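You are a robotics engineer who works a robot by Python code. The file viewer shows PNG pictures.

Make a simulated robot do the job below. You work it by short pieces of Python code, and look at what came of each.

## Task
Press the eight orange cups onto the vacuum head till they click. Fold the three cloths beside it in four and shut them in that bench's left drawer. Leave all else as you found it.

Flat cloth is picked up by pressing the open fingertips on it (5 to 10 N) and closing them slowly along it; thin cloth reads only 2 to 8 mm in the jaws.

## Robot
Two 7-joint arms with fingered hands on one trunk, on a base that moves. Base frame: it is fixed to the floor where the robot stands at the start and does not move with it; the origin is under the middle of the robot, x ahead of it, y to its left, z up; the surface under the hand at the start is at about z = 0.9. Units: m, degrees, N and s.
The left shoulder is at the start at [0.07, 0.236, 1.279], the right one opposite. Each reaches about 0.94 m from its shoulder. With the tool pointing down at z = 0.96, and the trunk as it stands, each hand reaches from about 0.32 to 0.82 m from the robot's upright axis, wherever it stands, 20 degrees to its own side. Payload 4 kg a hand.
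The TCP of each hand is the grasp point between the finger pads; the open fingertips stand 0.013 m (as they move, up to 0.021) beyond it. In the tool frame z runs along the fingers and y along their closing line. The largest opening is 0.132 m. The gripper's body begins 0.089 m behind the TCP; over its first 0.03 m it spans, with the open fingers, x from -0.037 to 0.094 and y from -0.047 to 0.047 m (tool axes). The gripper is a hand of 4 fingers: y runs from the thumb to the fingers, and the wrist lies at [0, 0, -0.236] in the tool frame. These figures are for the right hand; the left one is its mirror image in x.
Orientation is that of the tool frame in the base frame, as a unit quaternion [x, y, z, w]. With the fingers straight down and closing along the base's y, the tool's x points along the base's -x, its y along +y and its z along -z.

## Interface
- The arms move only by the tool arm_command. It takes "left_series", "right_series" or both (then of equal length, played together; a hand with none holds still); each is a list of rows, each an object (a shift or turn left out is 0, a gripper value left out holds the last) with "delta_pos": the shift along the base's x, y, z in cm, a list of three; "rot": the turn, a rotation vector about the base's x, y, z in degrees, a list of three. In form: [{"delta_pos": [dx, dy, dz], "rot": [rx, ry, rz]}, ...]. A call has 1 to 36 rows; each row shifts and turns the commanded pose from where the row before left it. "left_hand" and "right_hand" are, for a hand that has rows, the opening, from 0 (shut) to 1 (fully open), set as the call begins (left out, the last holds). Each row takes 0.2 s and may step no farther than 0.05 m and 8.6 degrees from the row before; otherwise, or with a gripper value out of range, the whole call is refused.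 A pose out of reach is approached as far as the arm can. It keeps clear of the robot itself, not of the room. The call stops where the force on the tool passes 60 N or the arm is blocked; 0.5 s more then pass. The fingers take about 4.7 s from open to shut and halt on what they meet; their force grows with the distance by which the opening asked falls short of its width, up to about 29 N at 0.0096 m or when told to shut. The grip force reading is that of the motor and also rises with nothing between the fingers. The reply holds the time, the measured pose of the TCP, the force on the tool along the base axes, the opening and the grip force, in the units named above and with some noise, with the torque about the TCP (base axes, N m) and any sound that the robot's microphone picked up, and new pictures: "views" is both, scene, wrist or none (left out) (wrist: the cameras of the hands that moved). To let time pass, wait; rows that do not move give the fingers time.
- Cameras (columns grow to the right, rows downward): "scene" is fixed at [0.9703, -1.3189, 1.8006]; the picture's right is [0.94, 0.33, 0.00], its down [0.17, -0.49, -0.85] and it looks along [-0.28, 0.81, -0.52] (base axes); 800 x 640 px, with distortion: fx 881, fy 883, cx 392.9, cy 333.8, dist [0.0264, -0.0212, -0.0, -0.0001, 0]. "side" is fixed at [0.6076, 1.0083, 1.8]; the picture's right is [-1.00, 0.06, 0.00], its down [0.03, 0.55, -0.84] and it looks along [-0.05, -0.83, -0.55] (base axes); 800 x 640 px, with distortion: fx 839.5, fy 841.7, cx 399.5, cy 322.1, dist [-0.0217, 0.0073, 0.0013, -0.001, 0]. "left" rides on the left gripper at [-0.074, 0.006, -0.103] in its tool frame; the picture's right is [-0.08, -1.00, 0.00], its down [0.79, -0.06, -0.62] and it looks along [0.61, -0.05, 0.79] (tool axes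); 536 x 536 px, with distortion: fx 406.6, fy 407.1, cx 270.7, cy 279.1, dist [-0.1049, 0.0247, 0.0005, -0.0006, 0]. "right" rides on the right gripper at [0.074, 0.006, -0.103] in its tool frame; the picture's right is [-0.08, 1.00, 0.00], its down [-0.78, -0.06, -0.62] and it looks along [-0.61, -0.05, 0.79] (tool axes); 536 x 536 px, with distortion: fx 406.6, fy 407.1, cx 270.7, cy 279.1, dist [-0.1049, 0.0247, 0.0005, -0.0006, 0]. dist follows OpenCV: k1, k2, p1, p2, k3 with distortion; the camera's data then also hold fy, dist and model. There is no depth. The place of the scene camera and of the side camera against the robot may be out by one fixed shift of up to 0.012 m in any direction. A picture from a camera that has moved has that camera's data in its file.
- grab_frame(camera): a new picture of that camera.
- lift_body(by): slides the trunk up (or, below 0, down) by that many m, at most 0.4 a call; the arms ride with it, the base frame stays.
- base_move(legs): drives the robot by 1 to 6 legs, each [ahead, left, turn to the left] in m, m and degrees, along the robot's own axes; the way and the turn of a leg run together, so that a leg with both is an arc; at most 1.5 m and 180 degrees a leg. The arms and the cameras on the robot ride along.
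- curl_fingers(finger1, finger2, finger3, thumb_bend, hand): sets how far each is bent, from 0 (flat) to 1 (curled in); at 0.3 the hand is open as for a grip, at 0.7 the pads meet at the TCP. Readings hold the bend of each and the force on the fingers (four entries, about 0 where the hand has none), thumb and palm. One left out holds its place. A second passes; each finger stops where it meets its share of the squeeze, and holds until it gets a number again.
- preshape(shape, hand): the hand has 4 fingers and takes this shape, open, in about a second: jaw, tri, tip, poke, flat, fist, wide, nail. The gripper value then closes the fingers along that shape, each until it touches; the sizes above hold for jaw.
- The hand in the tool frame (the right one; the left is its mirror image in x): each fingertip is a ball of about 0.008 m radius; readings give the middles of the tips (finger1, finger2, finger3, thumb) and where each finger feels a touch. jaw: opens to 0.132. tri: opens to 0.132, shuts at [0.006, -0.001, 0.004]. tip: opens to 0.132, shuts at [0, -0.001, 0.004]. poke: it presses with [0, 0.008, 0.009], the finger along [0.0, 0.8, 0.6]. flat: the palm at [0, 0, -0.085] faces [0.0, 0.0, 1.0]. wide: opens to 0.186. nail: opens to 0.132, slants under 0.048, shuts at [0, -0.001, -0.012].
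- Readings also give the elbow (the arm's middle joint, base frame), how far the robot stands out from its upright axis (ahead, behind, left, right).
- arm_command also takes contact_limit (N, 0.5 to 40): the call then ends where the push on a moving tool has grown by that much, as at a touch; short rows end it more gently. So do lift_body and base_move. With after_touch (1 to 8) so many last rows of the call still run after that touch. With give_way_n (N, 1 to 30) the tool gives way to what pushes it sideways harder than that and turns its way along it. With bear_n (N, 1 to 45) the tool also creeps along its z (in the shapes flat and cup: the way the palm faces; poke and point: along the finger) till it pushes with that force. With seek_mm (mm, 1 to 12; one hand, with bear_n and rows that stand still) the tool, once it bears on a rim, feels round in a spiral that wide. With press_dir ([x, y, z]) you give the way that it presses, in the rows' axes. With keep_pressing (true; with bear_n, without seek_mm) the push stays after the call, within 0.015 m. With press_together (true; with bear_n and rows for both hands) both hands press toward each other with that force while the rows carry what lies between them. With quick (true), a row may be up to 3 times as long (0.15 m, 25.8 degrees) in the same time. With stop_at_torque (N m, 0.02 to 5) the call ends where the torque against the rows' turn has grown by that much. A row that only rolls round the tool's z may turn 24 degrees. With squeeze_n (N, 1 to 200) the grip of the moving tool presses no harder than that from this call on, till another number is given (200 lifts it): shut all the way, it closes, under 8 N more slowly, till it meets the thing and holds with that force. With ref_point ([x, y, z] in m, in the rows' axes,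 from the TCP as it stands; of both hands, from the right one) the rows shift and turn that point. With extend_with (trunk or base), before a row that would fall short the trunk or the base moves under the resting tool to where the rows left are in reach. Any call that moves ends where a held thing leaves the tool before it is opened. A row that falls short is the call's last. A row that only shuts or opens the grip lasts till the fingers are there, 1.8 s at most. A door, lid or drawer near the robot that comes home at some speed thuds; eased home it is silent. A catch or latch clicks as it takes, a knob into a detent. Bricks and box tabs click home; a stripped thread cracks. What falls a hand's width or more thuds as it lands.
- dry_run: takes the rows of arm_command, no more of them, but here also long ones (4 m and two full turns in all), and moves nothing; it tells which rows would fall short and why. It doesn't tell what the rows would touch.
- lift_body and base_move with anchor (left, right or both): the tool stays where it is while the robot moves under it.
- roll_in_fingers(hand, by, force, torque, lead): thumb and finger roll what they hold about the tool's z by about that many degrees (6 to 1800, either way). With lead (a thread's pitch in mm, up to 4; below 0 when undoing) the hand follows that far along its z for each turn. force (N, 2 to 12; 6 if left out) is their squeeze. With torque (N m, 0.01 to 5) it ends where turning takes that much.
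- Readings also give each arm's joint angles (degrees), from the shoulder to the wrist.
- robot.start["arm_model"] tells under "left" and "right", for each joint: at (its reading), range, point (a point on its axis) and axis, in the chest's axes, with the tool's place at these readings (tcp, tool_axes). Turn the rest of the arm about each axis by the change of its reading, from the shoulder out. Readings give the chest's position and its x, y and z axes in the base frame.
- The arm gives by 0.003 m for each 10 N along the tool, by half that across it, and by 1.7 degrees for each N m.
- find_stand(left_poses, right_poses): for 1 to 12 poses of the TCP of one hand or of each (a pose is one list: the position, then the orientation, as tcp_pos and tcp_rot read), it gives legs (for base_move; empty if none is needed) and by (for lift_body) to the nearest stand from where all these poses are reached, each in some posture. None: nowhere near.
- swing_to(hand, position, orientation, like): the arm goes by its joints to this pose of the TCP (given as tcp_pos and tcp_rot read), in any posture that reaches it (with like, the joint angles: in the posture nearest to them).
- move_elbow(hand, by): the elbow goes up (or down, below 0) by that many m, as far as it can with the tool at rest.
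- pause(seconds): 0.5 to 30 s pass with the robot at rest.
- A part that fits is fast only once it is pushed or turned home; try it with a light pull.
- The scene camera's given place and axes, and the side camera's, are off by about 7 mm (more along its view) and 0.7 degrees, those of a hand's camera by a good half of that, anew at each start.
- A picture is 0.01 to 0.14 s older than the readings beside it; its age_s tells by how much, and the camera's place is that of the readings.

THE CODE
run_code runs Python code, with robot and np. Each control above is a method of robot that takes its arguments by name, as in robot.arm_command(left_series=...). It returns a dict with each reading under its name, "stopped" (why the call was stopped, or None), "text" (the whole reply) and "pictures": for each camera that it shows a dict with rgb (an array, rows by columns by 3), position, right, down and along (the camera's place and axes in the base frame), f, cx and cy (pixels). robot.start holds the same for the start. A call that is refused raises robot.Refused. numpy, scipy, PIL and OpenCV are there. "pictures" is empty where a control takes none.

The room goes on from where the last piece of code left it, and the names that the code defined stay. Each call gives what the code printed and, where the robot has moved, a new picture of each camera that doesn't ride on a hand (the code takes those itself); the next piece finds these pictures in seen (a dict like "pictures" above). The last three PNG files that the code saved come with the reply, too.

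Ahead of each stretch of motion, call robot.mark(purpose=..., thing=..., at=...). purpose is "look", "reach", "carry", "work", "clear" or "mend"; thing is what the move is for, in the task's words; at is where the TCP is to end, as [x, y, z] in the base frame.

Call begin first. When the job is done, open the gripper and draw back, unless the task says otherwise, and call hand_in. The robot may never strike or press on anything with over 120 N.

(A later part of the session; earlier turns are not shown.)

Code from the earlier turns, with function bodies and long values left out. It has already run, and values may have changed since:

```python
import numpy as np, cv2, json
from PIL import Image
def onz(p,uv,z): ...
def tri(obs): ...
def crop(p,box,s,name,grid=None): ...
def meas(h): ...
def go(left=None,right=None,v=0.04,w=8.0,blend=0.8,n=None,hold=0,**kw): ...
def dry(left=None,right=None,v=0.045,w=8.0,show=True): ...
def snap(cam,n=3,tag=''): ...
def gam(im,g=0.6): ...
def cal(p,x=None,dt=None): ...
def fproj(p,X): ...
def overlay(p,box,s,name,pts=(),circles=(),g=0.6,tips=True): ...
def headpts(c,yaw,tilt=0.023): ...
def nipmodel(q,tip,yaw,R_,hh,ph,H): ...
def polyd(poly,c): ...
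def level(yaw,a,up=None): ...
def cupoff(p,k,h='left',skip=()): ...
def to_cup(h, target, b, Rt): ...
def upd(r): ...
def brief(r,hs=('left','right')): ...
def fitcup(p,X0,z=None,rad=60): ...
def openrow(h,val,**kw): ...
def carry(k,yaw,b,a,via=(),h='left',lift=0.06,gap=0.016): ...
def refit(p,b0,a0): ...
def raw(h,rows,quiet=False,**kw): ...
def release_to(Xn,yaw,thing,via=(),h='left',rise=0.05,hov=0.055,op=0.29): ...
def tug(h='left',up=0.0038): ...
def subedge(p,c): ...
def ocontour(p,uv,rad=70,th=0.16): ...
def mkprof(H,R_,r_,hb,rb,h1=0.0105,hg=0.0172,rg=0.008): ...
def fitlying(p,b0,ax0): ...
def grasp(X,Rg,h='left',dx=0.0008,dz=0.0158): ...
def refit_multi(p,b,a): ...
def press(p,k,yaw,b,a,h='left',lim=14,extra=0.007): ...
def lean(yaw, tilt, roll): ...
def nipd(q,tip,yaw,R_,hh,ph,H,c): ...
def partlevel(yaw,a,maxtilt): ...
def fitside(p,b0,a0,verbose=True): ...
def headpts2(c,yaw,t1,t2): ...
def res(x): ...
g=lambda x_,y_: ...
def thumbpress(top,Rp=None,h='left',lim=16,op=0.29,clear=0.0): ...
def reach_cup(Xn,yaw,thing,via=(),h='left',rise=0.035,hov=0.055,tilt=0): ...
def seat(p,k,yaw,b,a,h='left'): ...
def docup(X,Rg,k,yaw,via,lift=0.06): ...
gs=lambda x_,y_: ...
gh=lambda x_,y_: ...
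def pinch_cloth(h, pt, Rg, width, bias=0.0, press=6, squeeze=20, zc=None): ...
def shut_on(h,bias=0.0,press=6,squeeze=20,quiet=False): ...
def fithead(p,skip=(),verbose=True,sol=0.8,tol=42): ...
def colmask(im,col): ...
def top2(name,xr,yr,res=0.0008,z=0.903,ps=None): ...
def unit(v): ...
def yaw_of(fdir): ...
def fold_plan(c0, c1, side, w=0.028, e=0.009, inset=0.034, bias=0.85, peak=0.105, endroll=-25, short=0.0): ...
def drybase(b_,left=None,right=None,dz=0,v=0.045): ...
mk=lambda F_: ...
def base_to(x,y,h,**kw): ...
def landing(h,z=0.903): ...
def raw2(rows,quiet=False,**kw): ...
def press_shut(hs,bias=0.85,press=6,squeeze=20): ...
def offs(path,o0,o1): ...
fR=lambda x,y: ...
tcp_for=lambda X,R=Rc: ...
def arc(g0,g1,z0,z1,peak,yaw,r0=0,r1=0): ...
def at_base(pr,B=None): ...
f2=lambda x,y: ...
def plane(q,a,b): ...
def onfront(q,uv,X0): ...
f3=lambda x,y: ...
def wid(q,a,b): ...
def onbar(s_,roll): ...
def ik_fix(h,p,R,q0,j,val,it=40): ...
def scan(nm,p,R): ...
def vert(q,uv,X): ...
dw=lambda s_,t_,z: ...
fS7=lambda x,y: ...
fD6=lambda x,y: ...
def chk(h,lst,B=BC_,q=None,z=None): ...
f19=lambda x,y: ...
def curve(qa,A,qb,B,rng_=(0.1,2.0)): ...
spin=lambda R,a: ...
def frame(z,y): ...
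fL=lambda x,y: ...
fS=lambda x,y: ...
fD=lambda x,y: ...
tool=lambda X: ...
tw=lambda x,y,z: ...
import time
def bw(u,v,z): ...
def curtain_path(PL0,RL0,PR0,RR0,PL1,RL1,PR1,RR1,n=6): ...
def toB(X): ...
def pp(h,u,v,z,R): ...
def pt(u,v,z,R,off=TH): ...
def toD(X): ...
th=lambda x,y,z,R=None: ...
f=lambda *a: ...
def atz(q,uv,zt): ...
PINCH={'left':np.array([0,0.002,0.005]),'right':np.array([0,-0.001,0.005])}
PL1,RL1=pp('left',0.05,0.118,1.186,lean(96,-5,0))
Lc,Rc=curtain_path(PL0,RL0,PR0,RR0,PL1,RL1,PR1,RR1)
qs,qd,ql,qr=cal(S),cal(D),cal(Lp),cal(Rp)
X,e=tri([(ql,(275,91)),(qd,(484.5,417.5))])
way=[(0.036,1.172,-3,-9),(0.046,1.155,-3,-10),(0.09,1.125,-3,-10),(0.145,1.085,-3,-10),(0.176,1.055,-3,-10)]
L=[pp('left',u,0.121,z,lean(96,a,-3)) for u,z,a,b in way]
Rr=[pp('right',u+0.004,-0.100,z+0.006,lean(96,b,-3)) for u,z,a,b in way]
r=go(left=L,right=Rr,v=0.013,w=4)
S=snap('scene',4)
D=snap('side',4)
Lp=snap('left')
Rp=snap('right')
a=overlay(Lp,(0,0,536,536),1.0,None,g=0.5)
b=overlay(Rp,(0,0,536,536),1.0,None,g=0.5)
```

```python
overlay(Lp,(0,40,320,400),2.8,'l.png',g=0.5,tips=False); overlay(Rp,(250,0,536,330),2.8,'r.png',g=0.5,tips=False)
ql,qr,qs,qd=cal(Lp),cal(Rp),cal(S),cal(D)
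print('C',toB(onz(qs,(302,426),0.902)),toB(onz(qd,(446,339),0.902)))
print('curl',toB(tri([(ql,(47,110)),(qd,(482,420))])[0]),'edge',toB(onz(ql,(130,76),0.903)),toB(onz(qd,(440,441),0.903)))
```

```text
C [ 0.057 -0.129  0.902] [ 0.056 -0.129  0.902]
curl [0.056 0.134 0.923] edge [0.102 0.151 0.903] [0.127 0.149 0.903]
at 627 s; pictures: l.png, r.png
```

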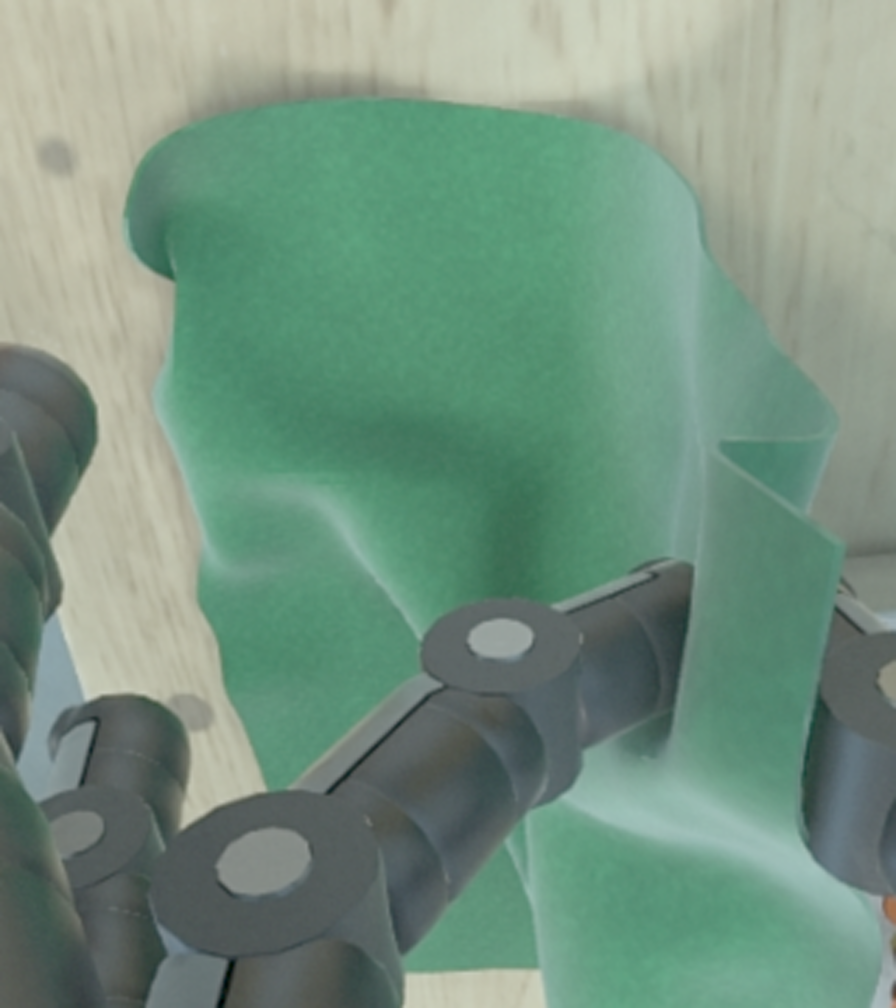

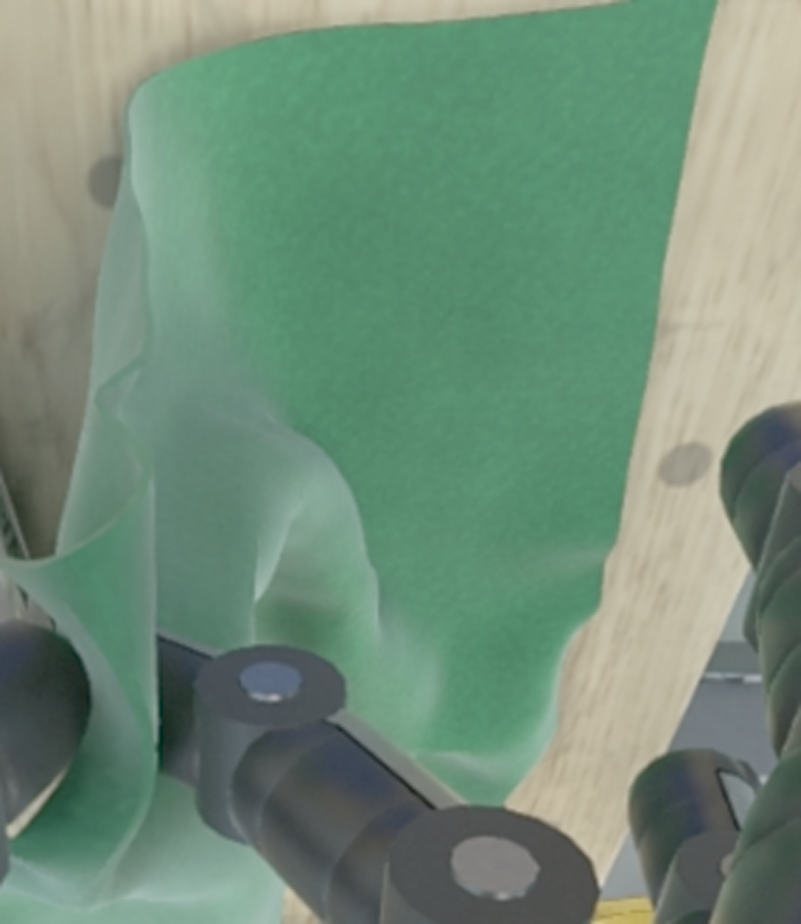

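```python
way=[(0.13,1.115,0,-10,-4),(0.06,1.172,2,-12,-8),(-0.015,1.17,4,-14,-12),(-0.022,1.115,4,-14,-12),(0.04,1.10,2,-12,-8),(0.11,1.08,0,-10,-5),(0.185,1.052,-3,-10,-3)]
L=[pp('left',u,0.121,z,lean(96,a,c)) for u,z,a,b,c in way]; Rr=[pp('right',u,-0.102,z+0.005,lean(96,b,c)) for u,z,a,b,c in way]
r=dry(left=L,right=Rr,show=False); assert 'every row' in r['text'], r['text']
robot.mark(purpose='mend',thing='green cloth',at=list(L[-1][0]))
r=go(left=L[:4],right=Rr[:4],v=0.014,w=4,hold=2,quiet=True)
D0=snap('side',1)
r=go(left=L[4:],right=Rr[4:],v=0.014,w=4)
time.sleep(1.0)
S=snap('scene',4); D=snap('side',4); Lp=snap('left'); Rp=snap('right')
a=overlay(Lp,(0,0,536,536),1.0,None,g=0.5); b=overlay(Rp,(0,0,536,536),1.0,None,g=0.5); Image.fromarray(np.hstack([a,b])).save('l.png')
crop(gam(S['rgb'],0.6),(260,250,440,450),4.5,'s.png',grid=20)
crop(gam(D['rgb'],0.5),(340,260,540,460),4.5,'d.png',grid=20)
```

```text
Traceback (most recent call last):
  File "code236", line 3, in <module>
    r=dry(left=L,right=Rr,show=False); assert 'every row' in r['text'], r['text']
                                              ^^^^^^^^^^^^^^^^^^^^^^^^
AssertionError: right hand would fall short: row 6, 7 (row 6: joint 4 at its end (1 is at the shoulder); short by 0.005 m and 0.0 degrees; another posture of the arm reaches the last pose; with extend_with the robot looks for a place from which the rows are in reach)
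left fingertips at the last pose, as now bent (base frame): [[0.459, 0.008, 1.05], [0.53, -0.008, 1.051], [0.464, -0.038, 1.048], [0.543, -0.007, 1.055]]
right fingertips at the last pose, as now bent (base frame): [[0.483, -0.258, 1.051], [0.555, -0.227, 1.057], [0.478, -0.213, 1.06], [0.567, -0.226, 1.061]]
at 627 s; pictures: scene, side
```

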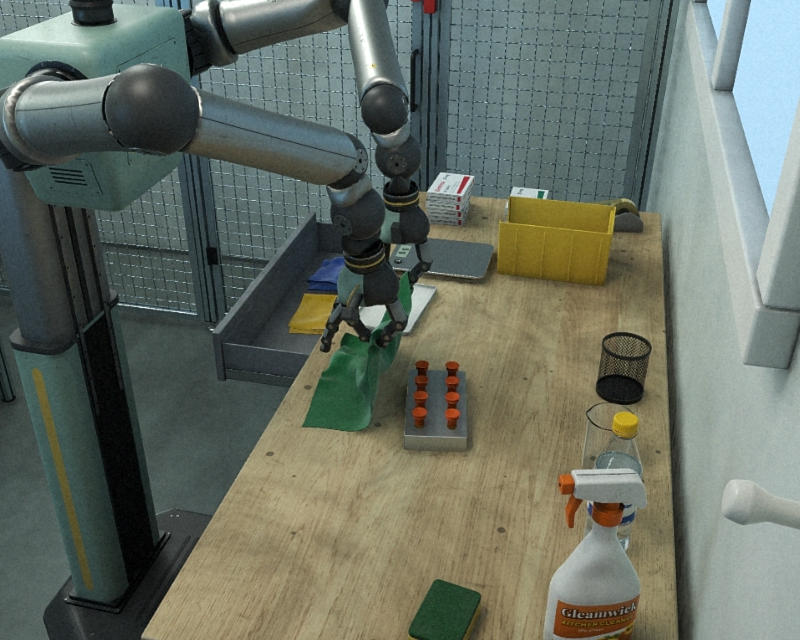

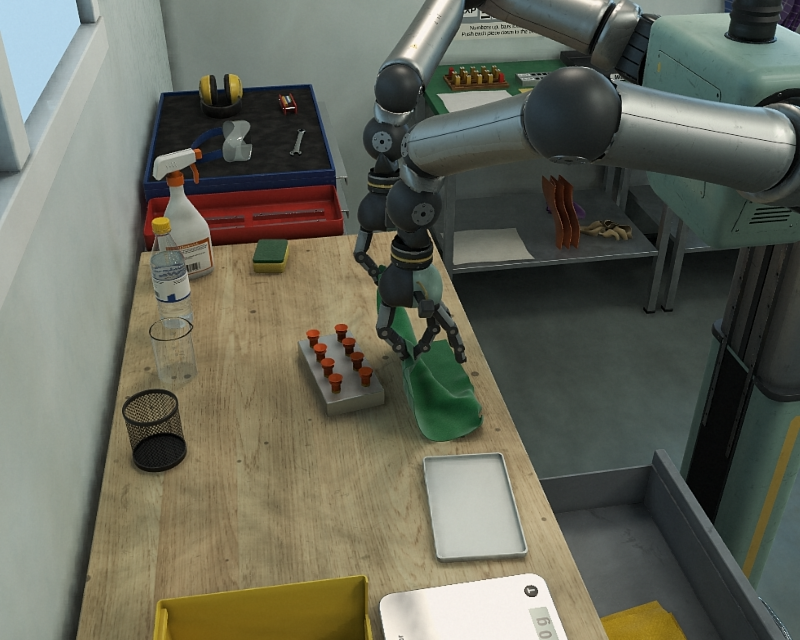

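```python
way=[(0.13,1.115,2,-11,-2),(0.06,1.17,6,-14,0),(-0.015,1.168,10,-16,0),(-0.022,1.115,8,-16,0),(0.04,1.10,4,-14,0),(0.11,1.08,0,-11,-1),(0.185,1.052,-3,-10,-3)]
L=[pp('left',u,0.121,z,lean(96,a,c)) for u,z,a,b,c in way]; Rr=[pp('right',u,-0.102,z+0.005,lean(96,b,c)) for u,z,a,b,c in way]
r=dry(left=L,right=Rr,show=False); assert 'every row' in r['text'], r['text']
robot.mark(purpose='mend',thing='green cloth',at=list(L[-1][0]))
r=go(left=L[:4],right=Rr[:4],v=0.014,w=4,quiet=True)
D0=snap('side',1)
r=go(left=L[4:],right=Rr[4:],v=0.014,w=4)
time.sleep(1.0)
S=snap('scene',4); D=snap('side',4); Lp=snap('left'); Rp=snap('right')
a=overlay(Lp,(0,0,536,536),1.0,None,g=0.5); b=overlay(Rp,(0,0,536,536),1.0,None,g=0.5); Image.fromarray(np.hstack([a,b])).save('l.png')
crop(gam(S['rgb'],0.6),(260,250,440,450),4.5,'s.png',grid=20)
crop(gam(D['rgb'],0.5),(340,260,540,460),4.5,'d.png',grid=20)
```

```text
left pos [ 0.5396 -0.0071  1.0572] err mm [-0.6  1.4 -0.1] dR 0.3 F [1.2, -0.5, 0.4] w 0.0 g 19.8 ff [0.0, 0.0, 0.0, 0.1, 0.0, 0.0] q [107, 11, -121, 91, -65, 12, -11]
right pos [ 0.5572 -0.2273  1.0627] err mm [ 1.8 -1.1 -0.8] dR 0.6 F [1.4, -2.3, -0.4] w 0.0 g 20.6 ff [0.1, 0.0, 0.1, 0.0, 0.1, 0.0] q [111, 34, -126, 102, -52, 14, -23]
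  t 636.8 stopped None
at 637 s; pictures: scene, side, l.png, s.png, d.png
```

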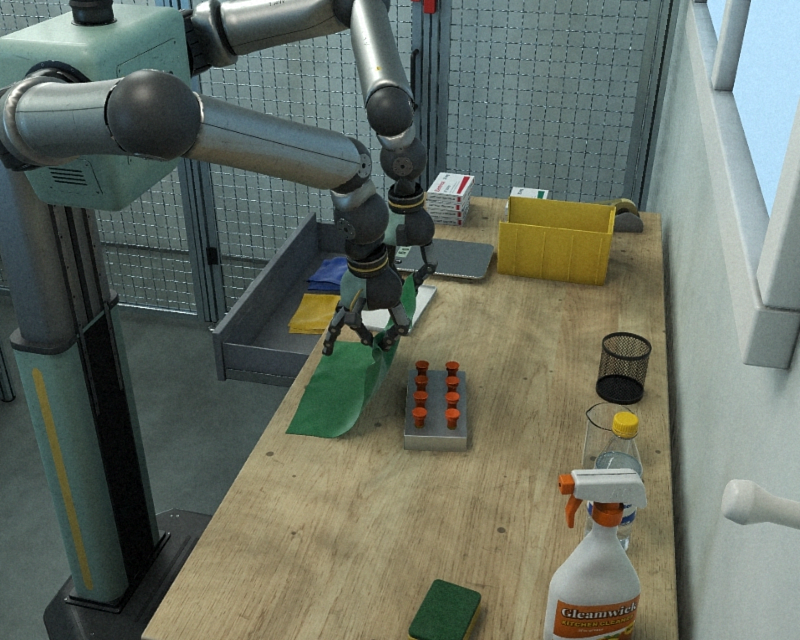

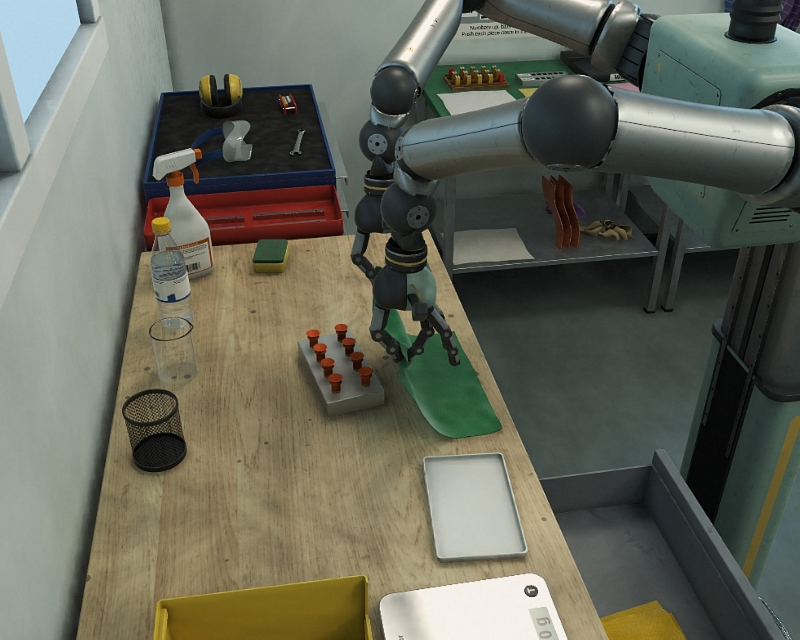

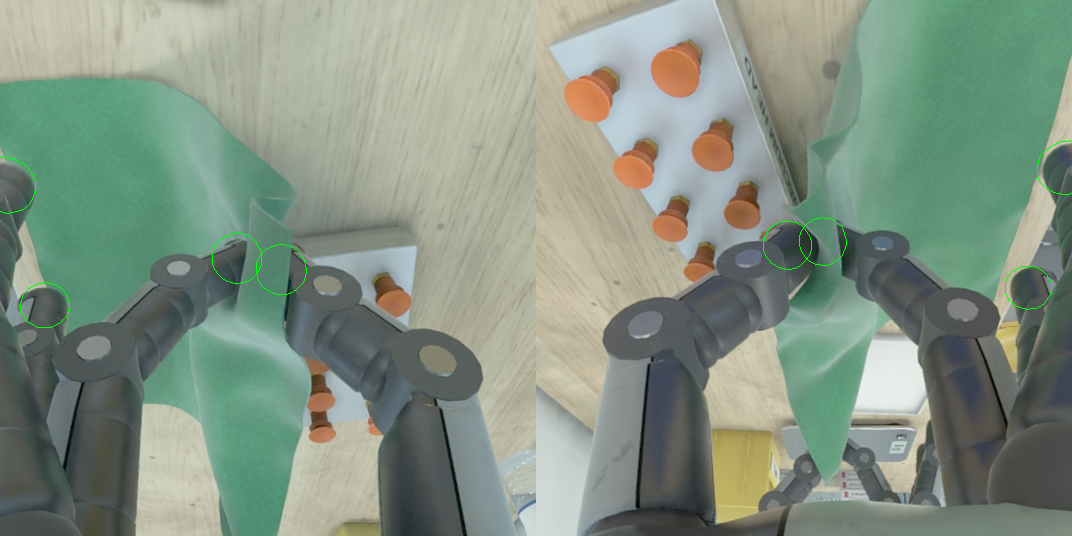

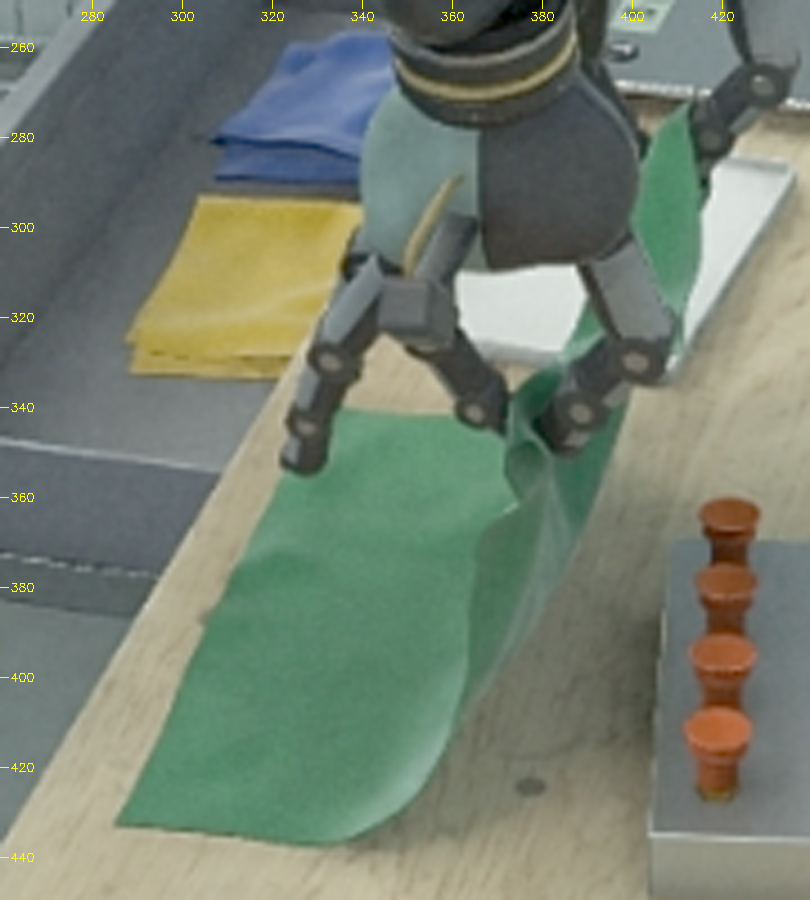

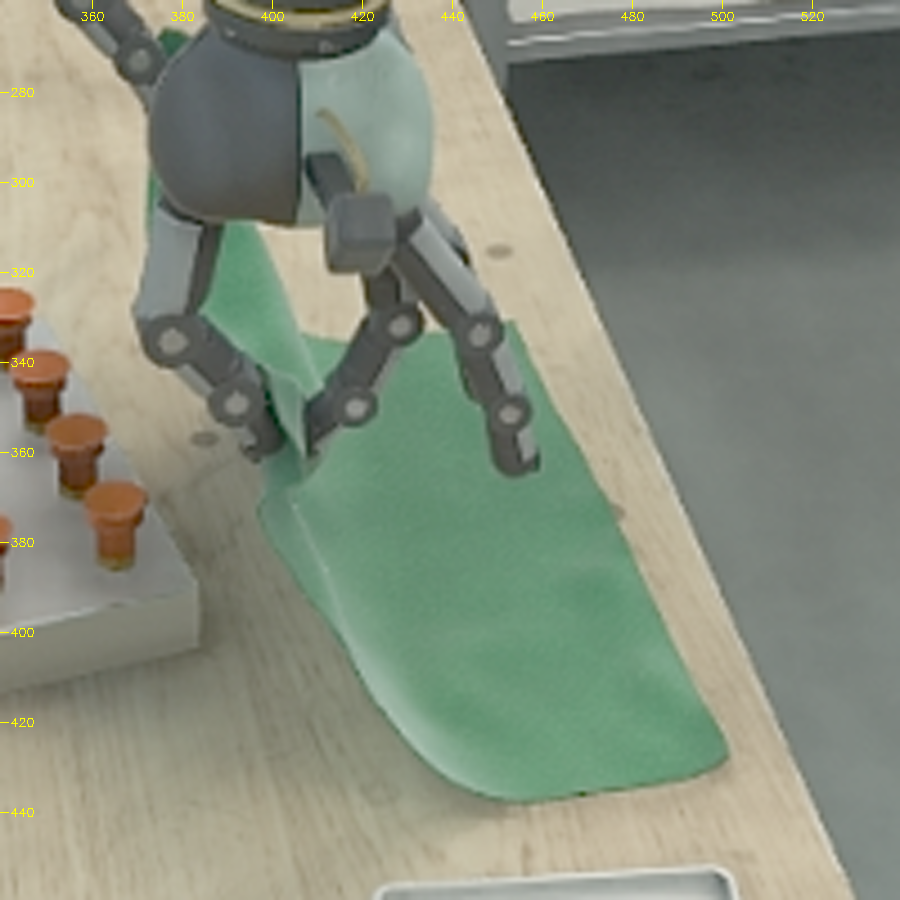

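```python
ql,qr,qs,qd=cal(Lp),cal(Rp),cal(S),cal(D)
print('C',toB(onz(qs,(285.5,433),0.902)),toB(onz(qd,(453.5,331),0.902)))
print('D',toB(onz(qd,(502,429),0.902)),toB(onz(qs,(331,340),0.902)))
print('left edge',toB(onz(qd,(460,437.5),0.902)),toB(onz(ql,(100,78),0.902)),'right edge',toB(onz(qs,(328,437),0.902)),toB(onz(qd,(420,335),0.902)))
print('near edge',toB(onz(qd,(477,374),0.902)))
crop(gam(D['rgb'],0.5),(470,405,520,445),16,'d.png',grid=10)
```

```text
C [ 0.036 -0.153  0.902] [ 0.036 -0.153  0.902]
D [0.022 0.138 0.902] [0.023 0.143 0.902]
left edge [0.094 0.146 0.902] [0.095 0.149 0.902] right edge [ 0.108 -0.147  0.902] [ 0.101 -0.151  0.902]
near edge [ 0.025 -0.013  0.902]
at 637 s; pictures: d.png
```

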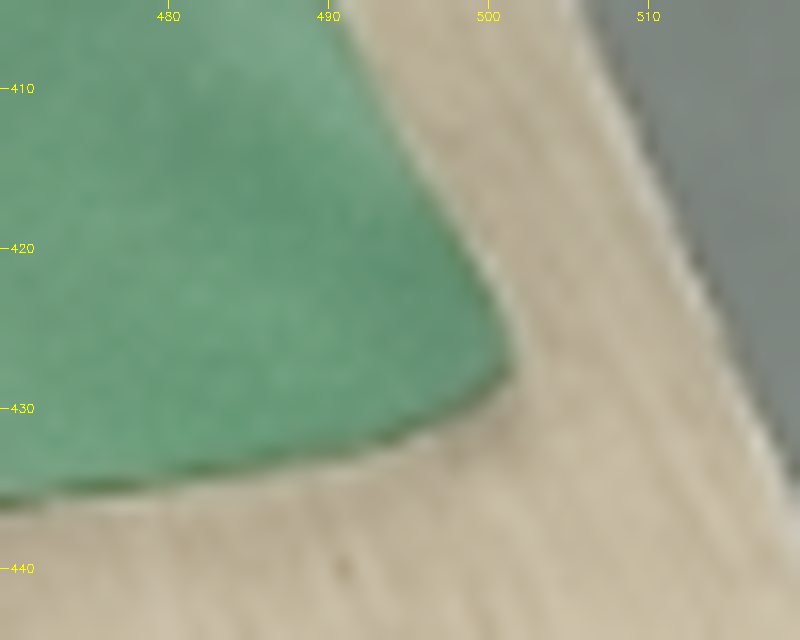

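```python
wayL=[(0.178,0.121,1.03,-3,-3),(0.170,0.121,1.004,-3,-4),(0.142,0.121,0.976,-3,-5),(0.113,0.120,0.948,-3,-7),(0.090,0.119,0.927,-3,-8)]
wayR=[(0.188,-0.102,1.035,-10,-3),(0.184,-0.102,1.008,-10,-4),(0.155,-0.102,0.979,-9,-5),(0.124,-0.103,0.95,-8,-7),(0.099,-0.104,0.928,-7,-8)]
L=[pp('left',u,v,z,lean(96,a,b)) for u,v,z,a,b in wayL]; Rr=[pp('right',u,v,z,lean(96,a,b)) for u,v,z,a,b in wayR]
r=dry(left=L,right=Rr,show=True); assert 'every row' in r['text'], r['text']
robot.mark(purpose='work',thing='green cloth',at=list(L[-1][0]))
r=go(left=L,right=Rr,v=0.013,w=4)
time.sleep(1.0)
S=snap('scene',4); D=snap('side',4); Lp=snap('left'); Rp=snap('right')
a=overlay(Lp,(0,0,536,536),1.9,'l.png',g=0.5); b=overlay(Rp,(0,0,536,536),1.9,'r.png',g=0.5)
crop(gam(D['rgb'],0.5),(340,270,540,470),4.5,'d.png',grid=20)
```

```text
DRY: every row is in reach
left fingertips at the last pose, as now bent (base frame): [[0.366, -0.004, 0.919], [0.435, -0.02, 0.925], [0.371, -0.05, 0.916], [0.449, -0.019, 0.93]]
right fingertips at the last pose, as now bent (base frame): [[0.398, -0.269, 0.917], [0.47, -0.238, 0.928], [0.393, -0.223, 0.923], [0.481, -0.237, 0.933]]
left pos [ 0.444  -0.0192  0.9321] err mm [0.3 1.7 0.1] dR 0.3 F [1.4, -0.1, 0.6] w 0.0 g 20.4 ff [0.0, 0.0, 0.0, 0.0, 0.0, 0.0] q [94, 10, -127, 105, -58, -12, 3]
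right pos [ 0.4715 -0.2377  0.9341] err mm [ 1.8 -1.4 -1.3] dR 0.5 F [2.0, -2.5, -0.2] w 0.0 g 19.8 ff [0.0, 0.0, 0.0, 0.0, 0.0, 0.0] q [92, 38, -125, 113, -48, -16, -22]
  t 640.6 stopped None
at 641 s; pictures: scene, side, l.png, r.png, d.png
```

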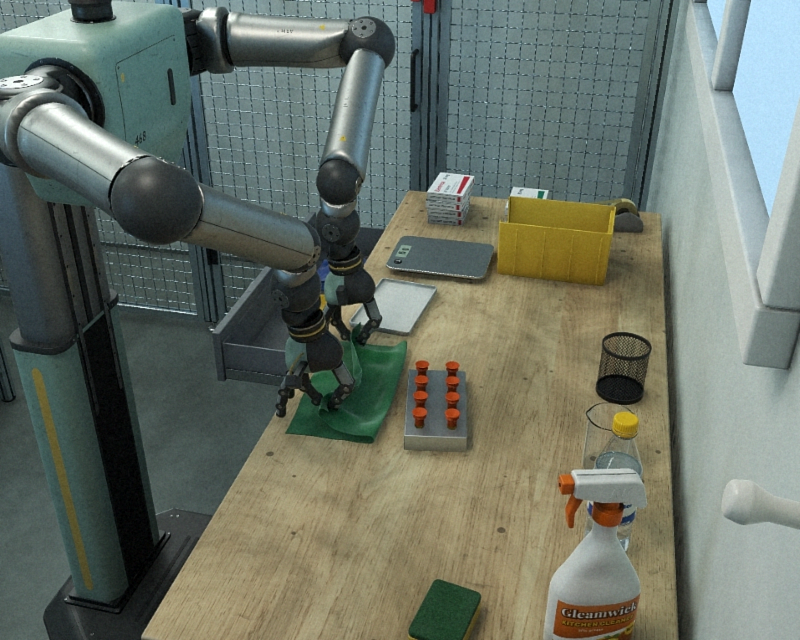

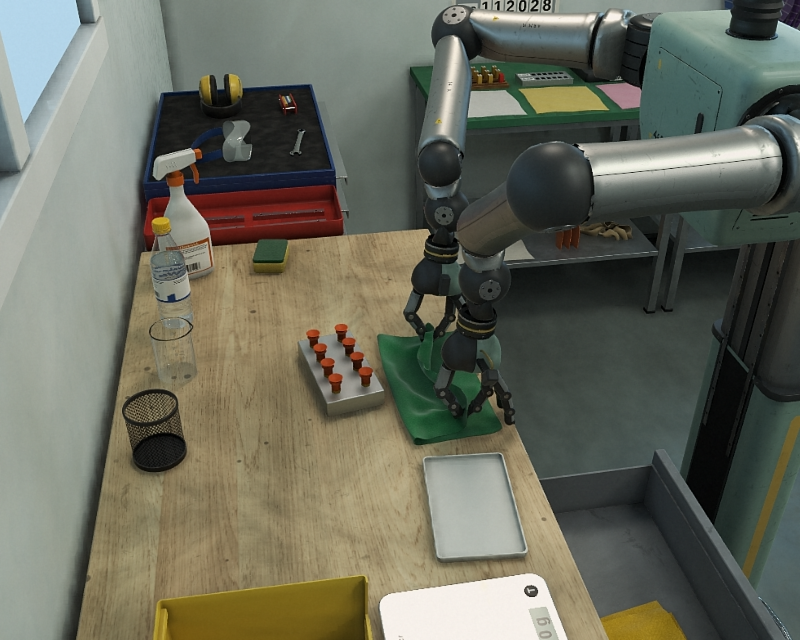

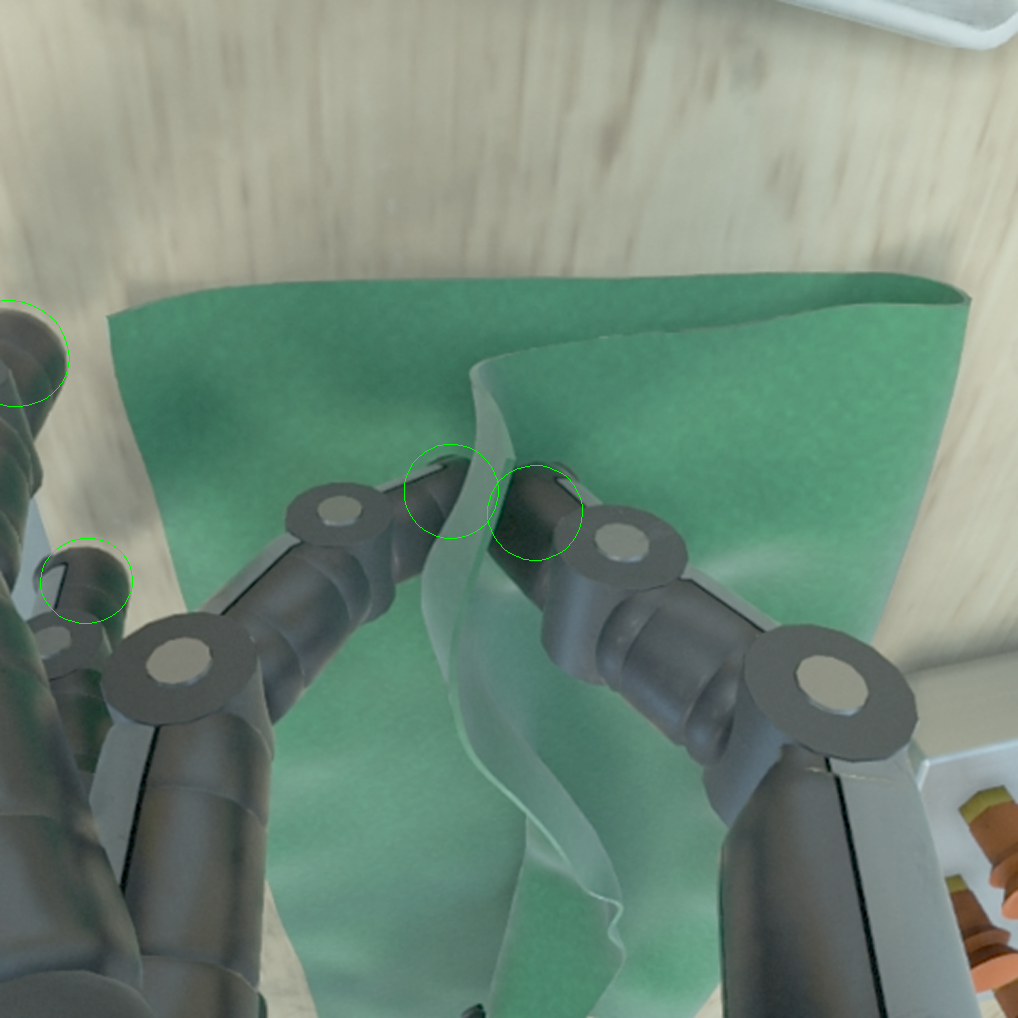

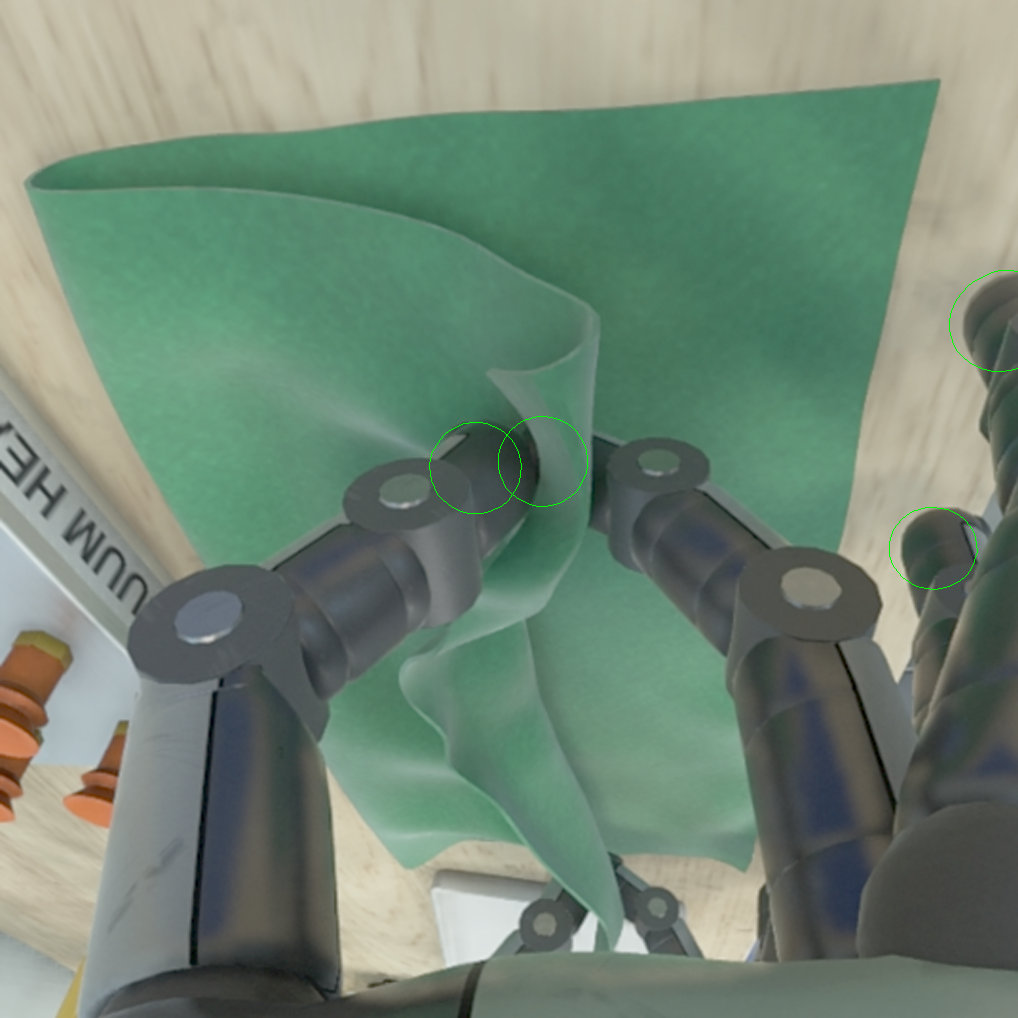

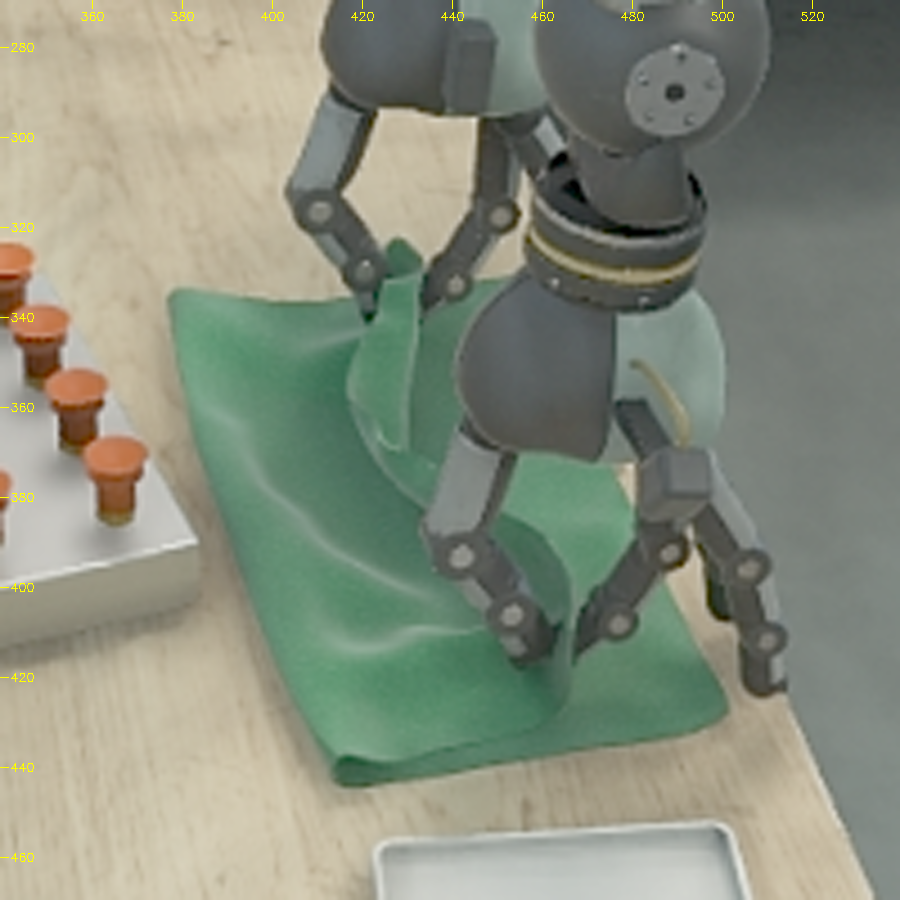

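```python
qs,qd,ql,qr=cal(S),cal(D),cal(Lp),cal(Rp); f=lambda *a:np.array(a)/1.9
a=onz(ql,f(107,317),0.906); b=onz(ql,f(970,298),0.908); print('left',toB(a),toB(b),np.linalg.norm(a-b))
a=onz(qr,f(940,79),0.902); b=onz(qr,f(26,184),0.907); print('right',toB(a),toB(b),np.linalg.norm(a-b))
a=onz(qd,(501.5,427.5),0.906); b=onz(qd,(413,441),0.908); print('side L',toB(a),toB(b),np.linalg.norm(a-b))
print('side R fold',toB(onz(qd,(376.5,335.5),0.907)))
print('top left edge',toB(onz(ql,f(480,365),0.908)),toB(onz(ql,f(650,333),0.905)),'bottom',toB(onz(ql,f(480,278),0.902)))
print('top right edge',toB(onz(qr,f(597,315),0.915)),toB(onz(qr,f(420,220),0.91)),toB(onz(qr,f(250,190),0.906)),'bottom',toB(onz(qr,f(560,110),0.902)))
print([toB(meas(h)[0]+meas(h)[1].apply(PINCH[h])) for h in('left','right')])
crop(gam(S['rgb'],0.55),(270,310,430,450),6,'s.png',grid=20)
```

```text
left [0.025 0.141 0.906] [0.182 0.15  0.908] 0.15682877773148798
right [ 0.034 -0.158  0.902] [ 0.188 -0.147  0.907] 0.154229134770153
side L [0.023 0.138 0.906] [0.171 0.147 0.908] 0.14803153886954756
side R fold [ 0.184 -0.156  0.907]
top left edge [0.088 0.134 0.908] [0.119 0.139 0.905] bottom [0.088 0.147 0.902]
top right edge [ 0.085 -0.124  0.915] [ 0.114 -0.139  0.91 ] [ 0.145 -0.144  0.906] bottom [ 0.091 -0.153  0.902]
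[array([0.09 , 0.117, 0.927]), array([ 0.097, -0.102,  0.929])]
at 641 s; pictures: s.png
```

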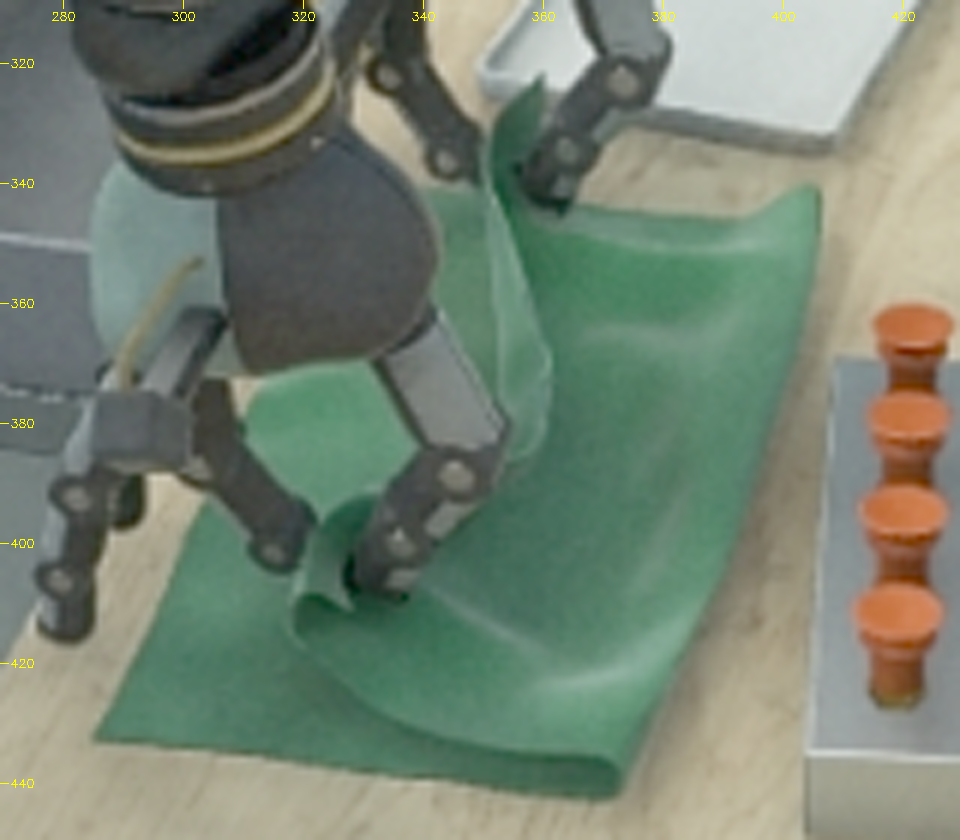

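```python
L=[pp('left',0.086,0.129,0.929,lean(96,-3,-8))]; Rr=[pp('right',0.094,-0.125,0.930,lean(96,-7,-8))]
r=go(left=L,right=Rr,v=0.004,w=4,contact_limit=3)
time.sleep(0.7)
D=snap('side',4); Lp=snap('left'); Rp=snap('right')
a=overlay(Lp,(0,0,536,536),1.9,'l.png',g=0.5); b=overlay(Rp,(0,0,536,536),1.9,'r.png',g=0.5)
crop(gam(D['rgb'],0.5),(340,270,540,470),4.5,'d.png',grid=20)
```

```text
left pos [ 0.4391 -0.0098  0.9337] err mm [0.2 1.8 0.5] dR 0.3 F [0.1, -1.2, 0.0] w 0.0 g 20.3 ff [0.1, 0.0, 0.1, 0.1, 0.1, 0.0] q [95, 12, -127, 106, -57, -13, 3]
right pos [ 0.4682 -0.2599  0.9358] err mm [ 2.2 -0.6 -1. ] dR 0.6 F [-0.2, 1.1, 0.0] w 0.0 g 20.3 ff [0.0, 0.0, 0.0, 0.1, 0.1, 0.0] q [93, 42, -126, 114, -47, -16, -25]
  t 643.3 stopped None
at 643 s; pictures: scene, side, l.png, r.png, d.png
```

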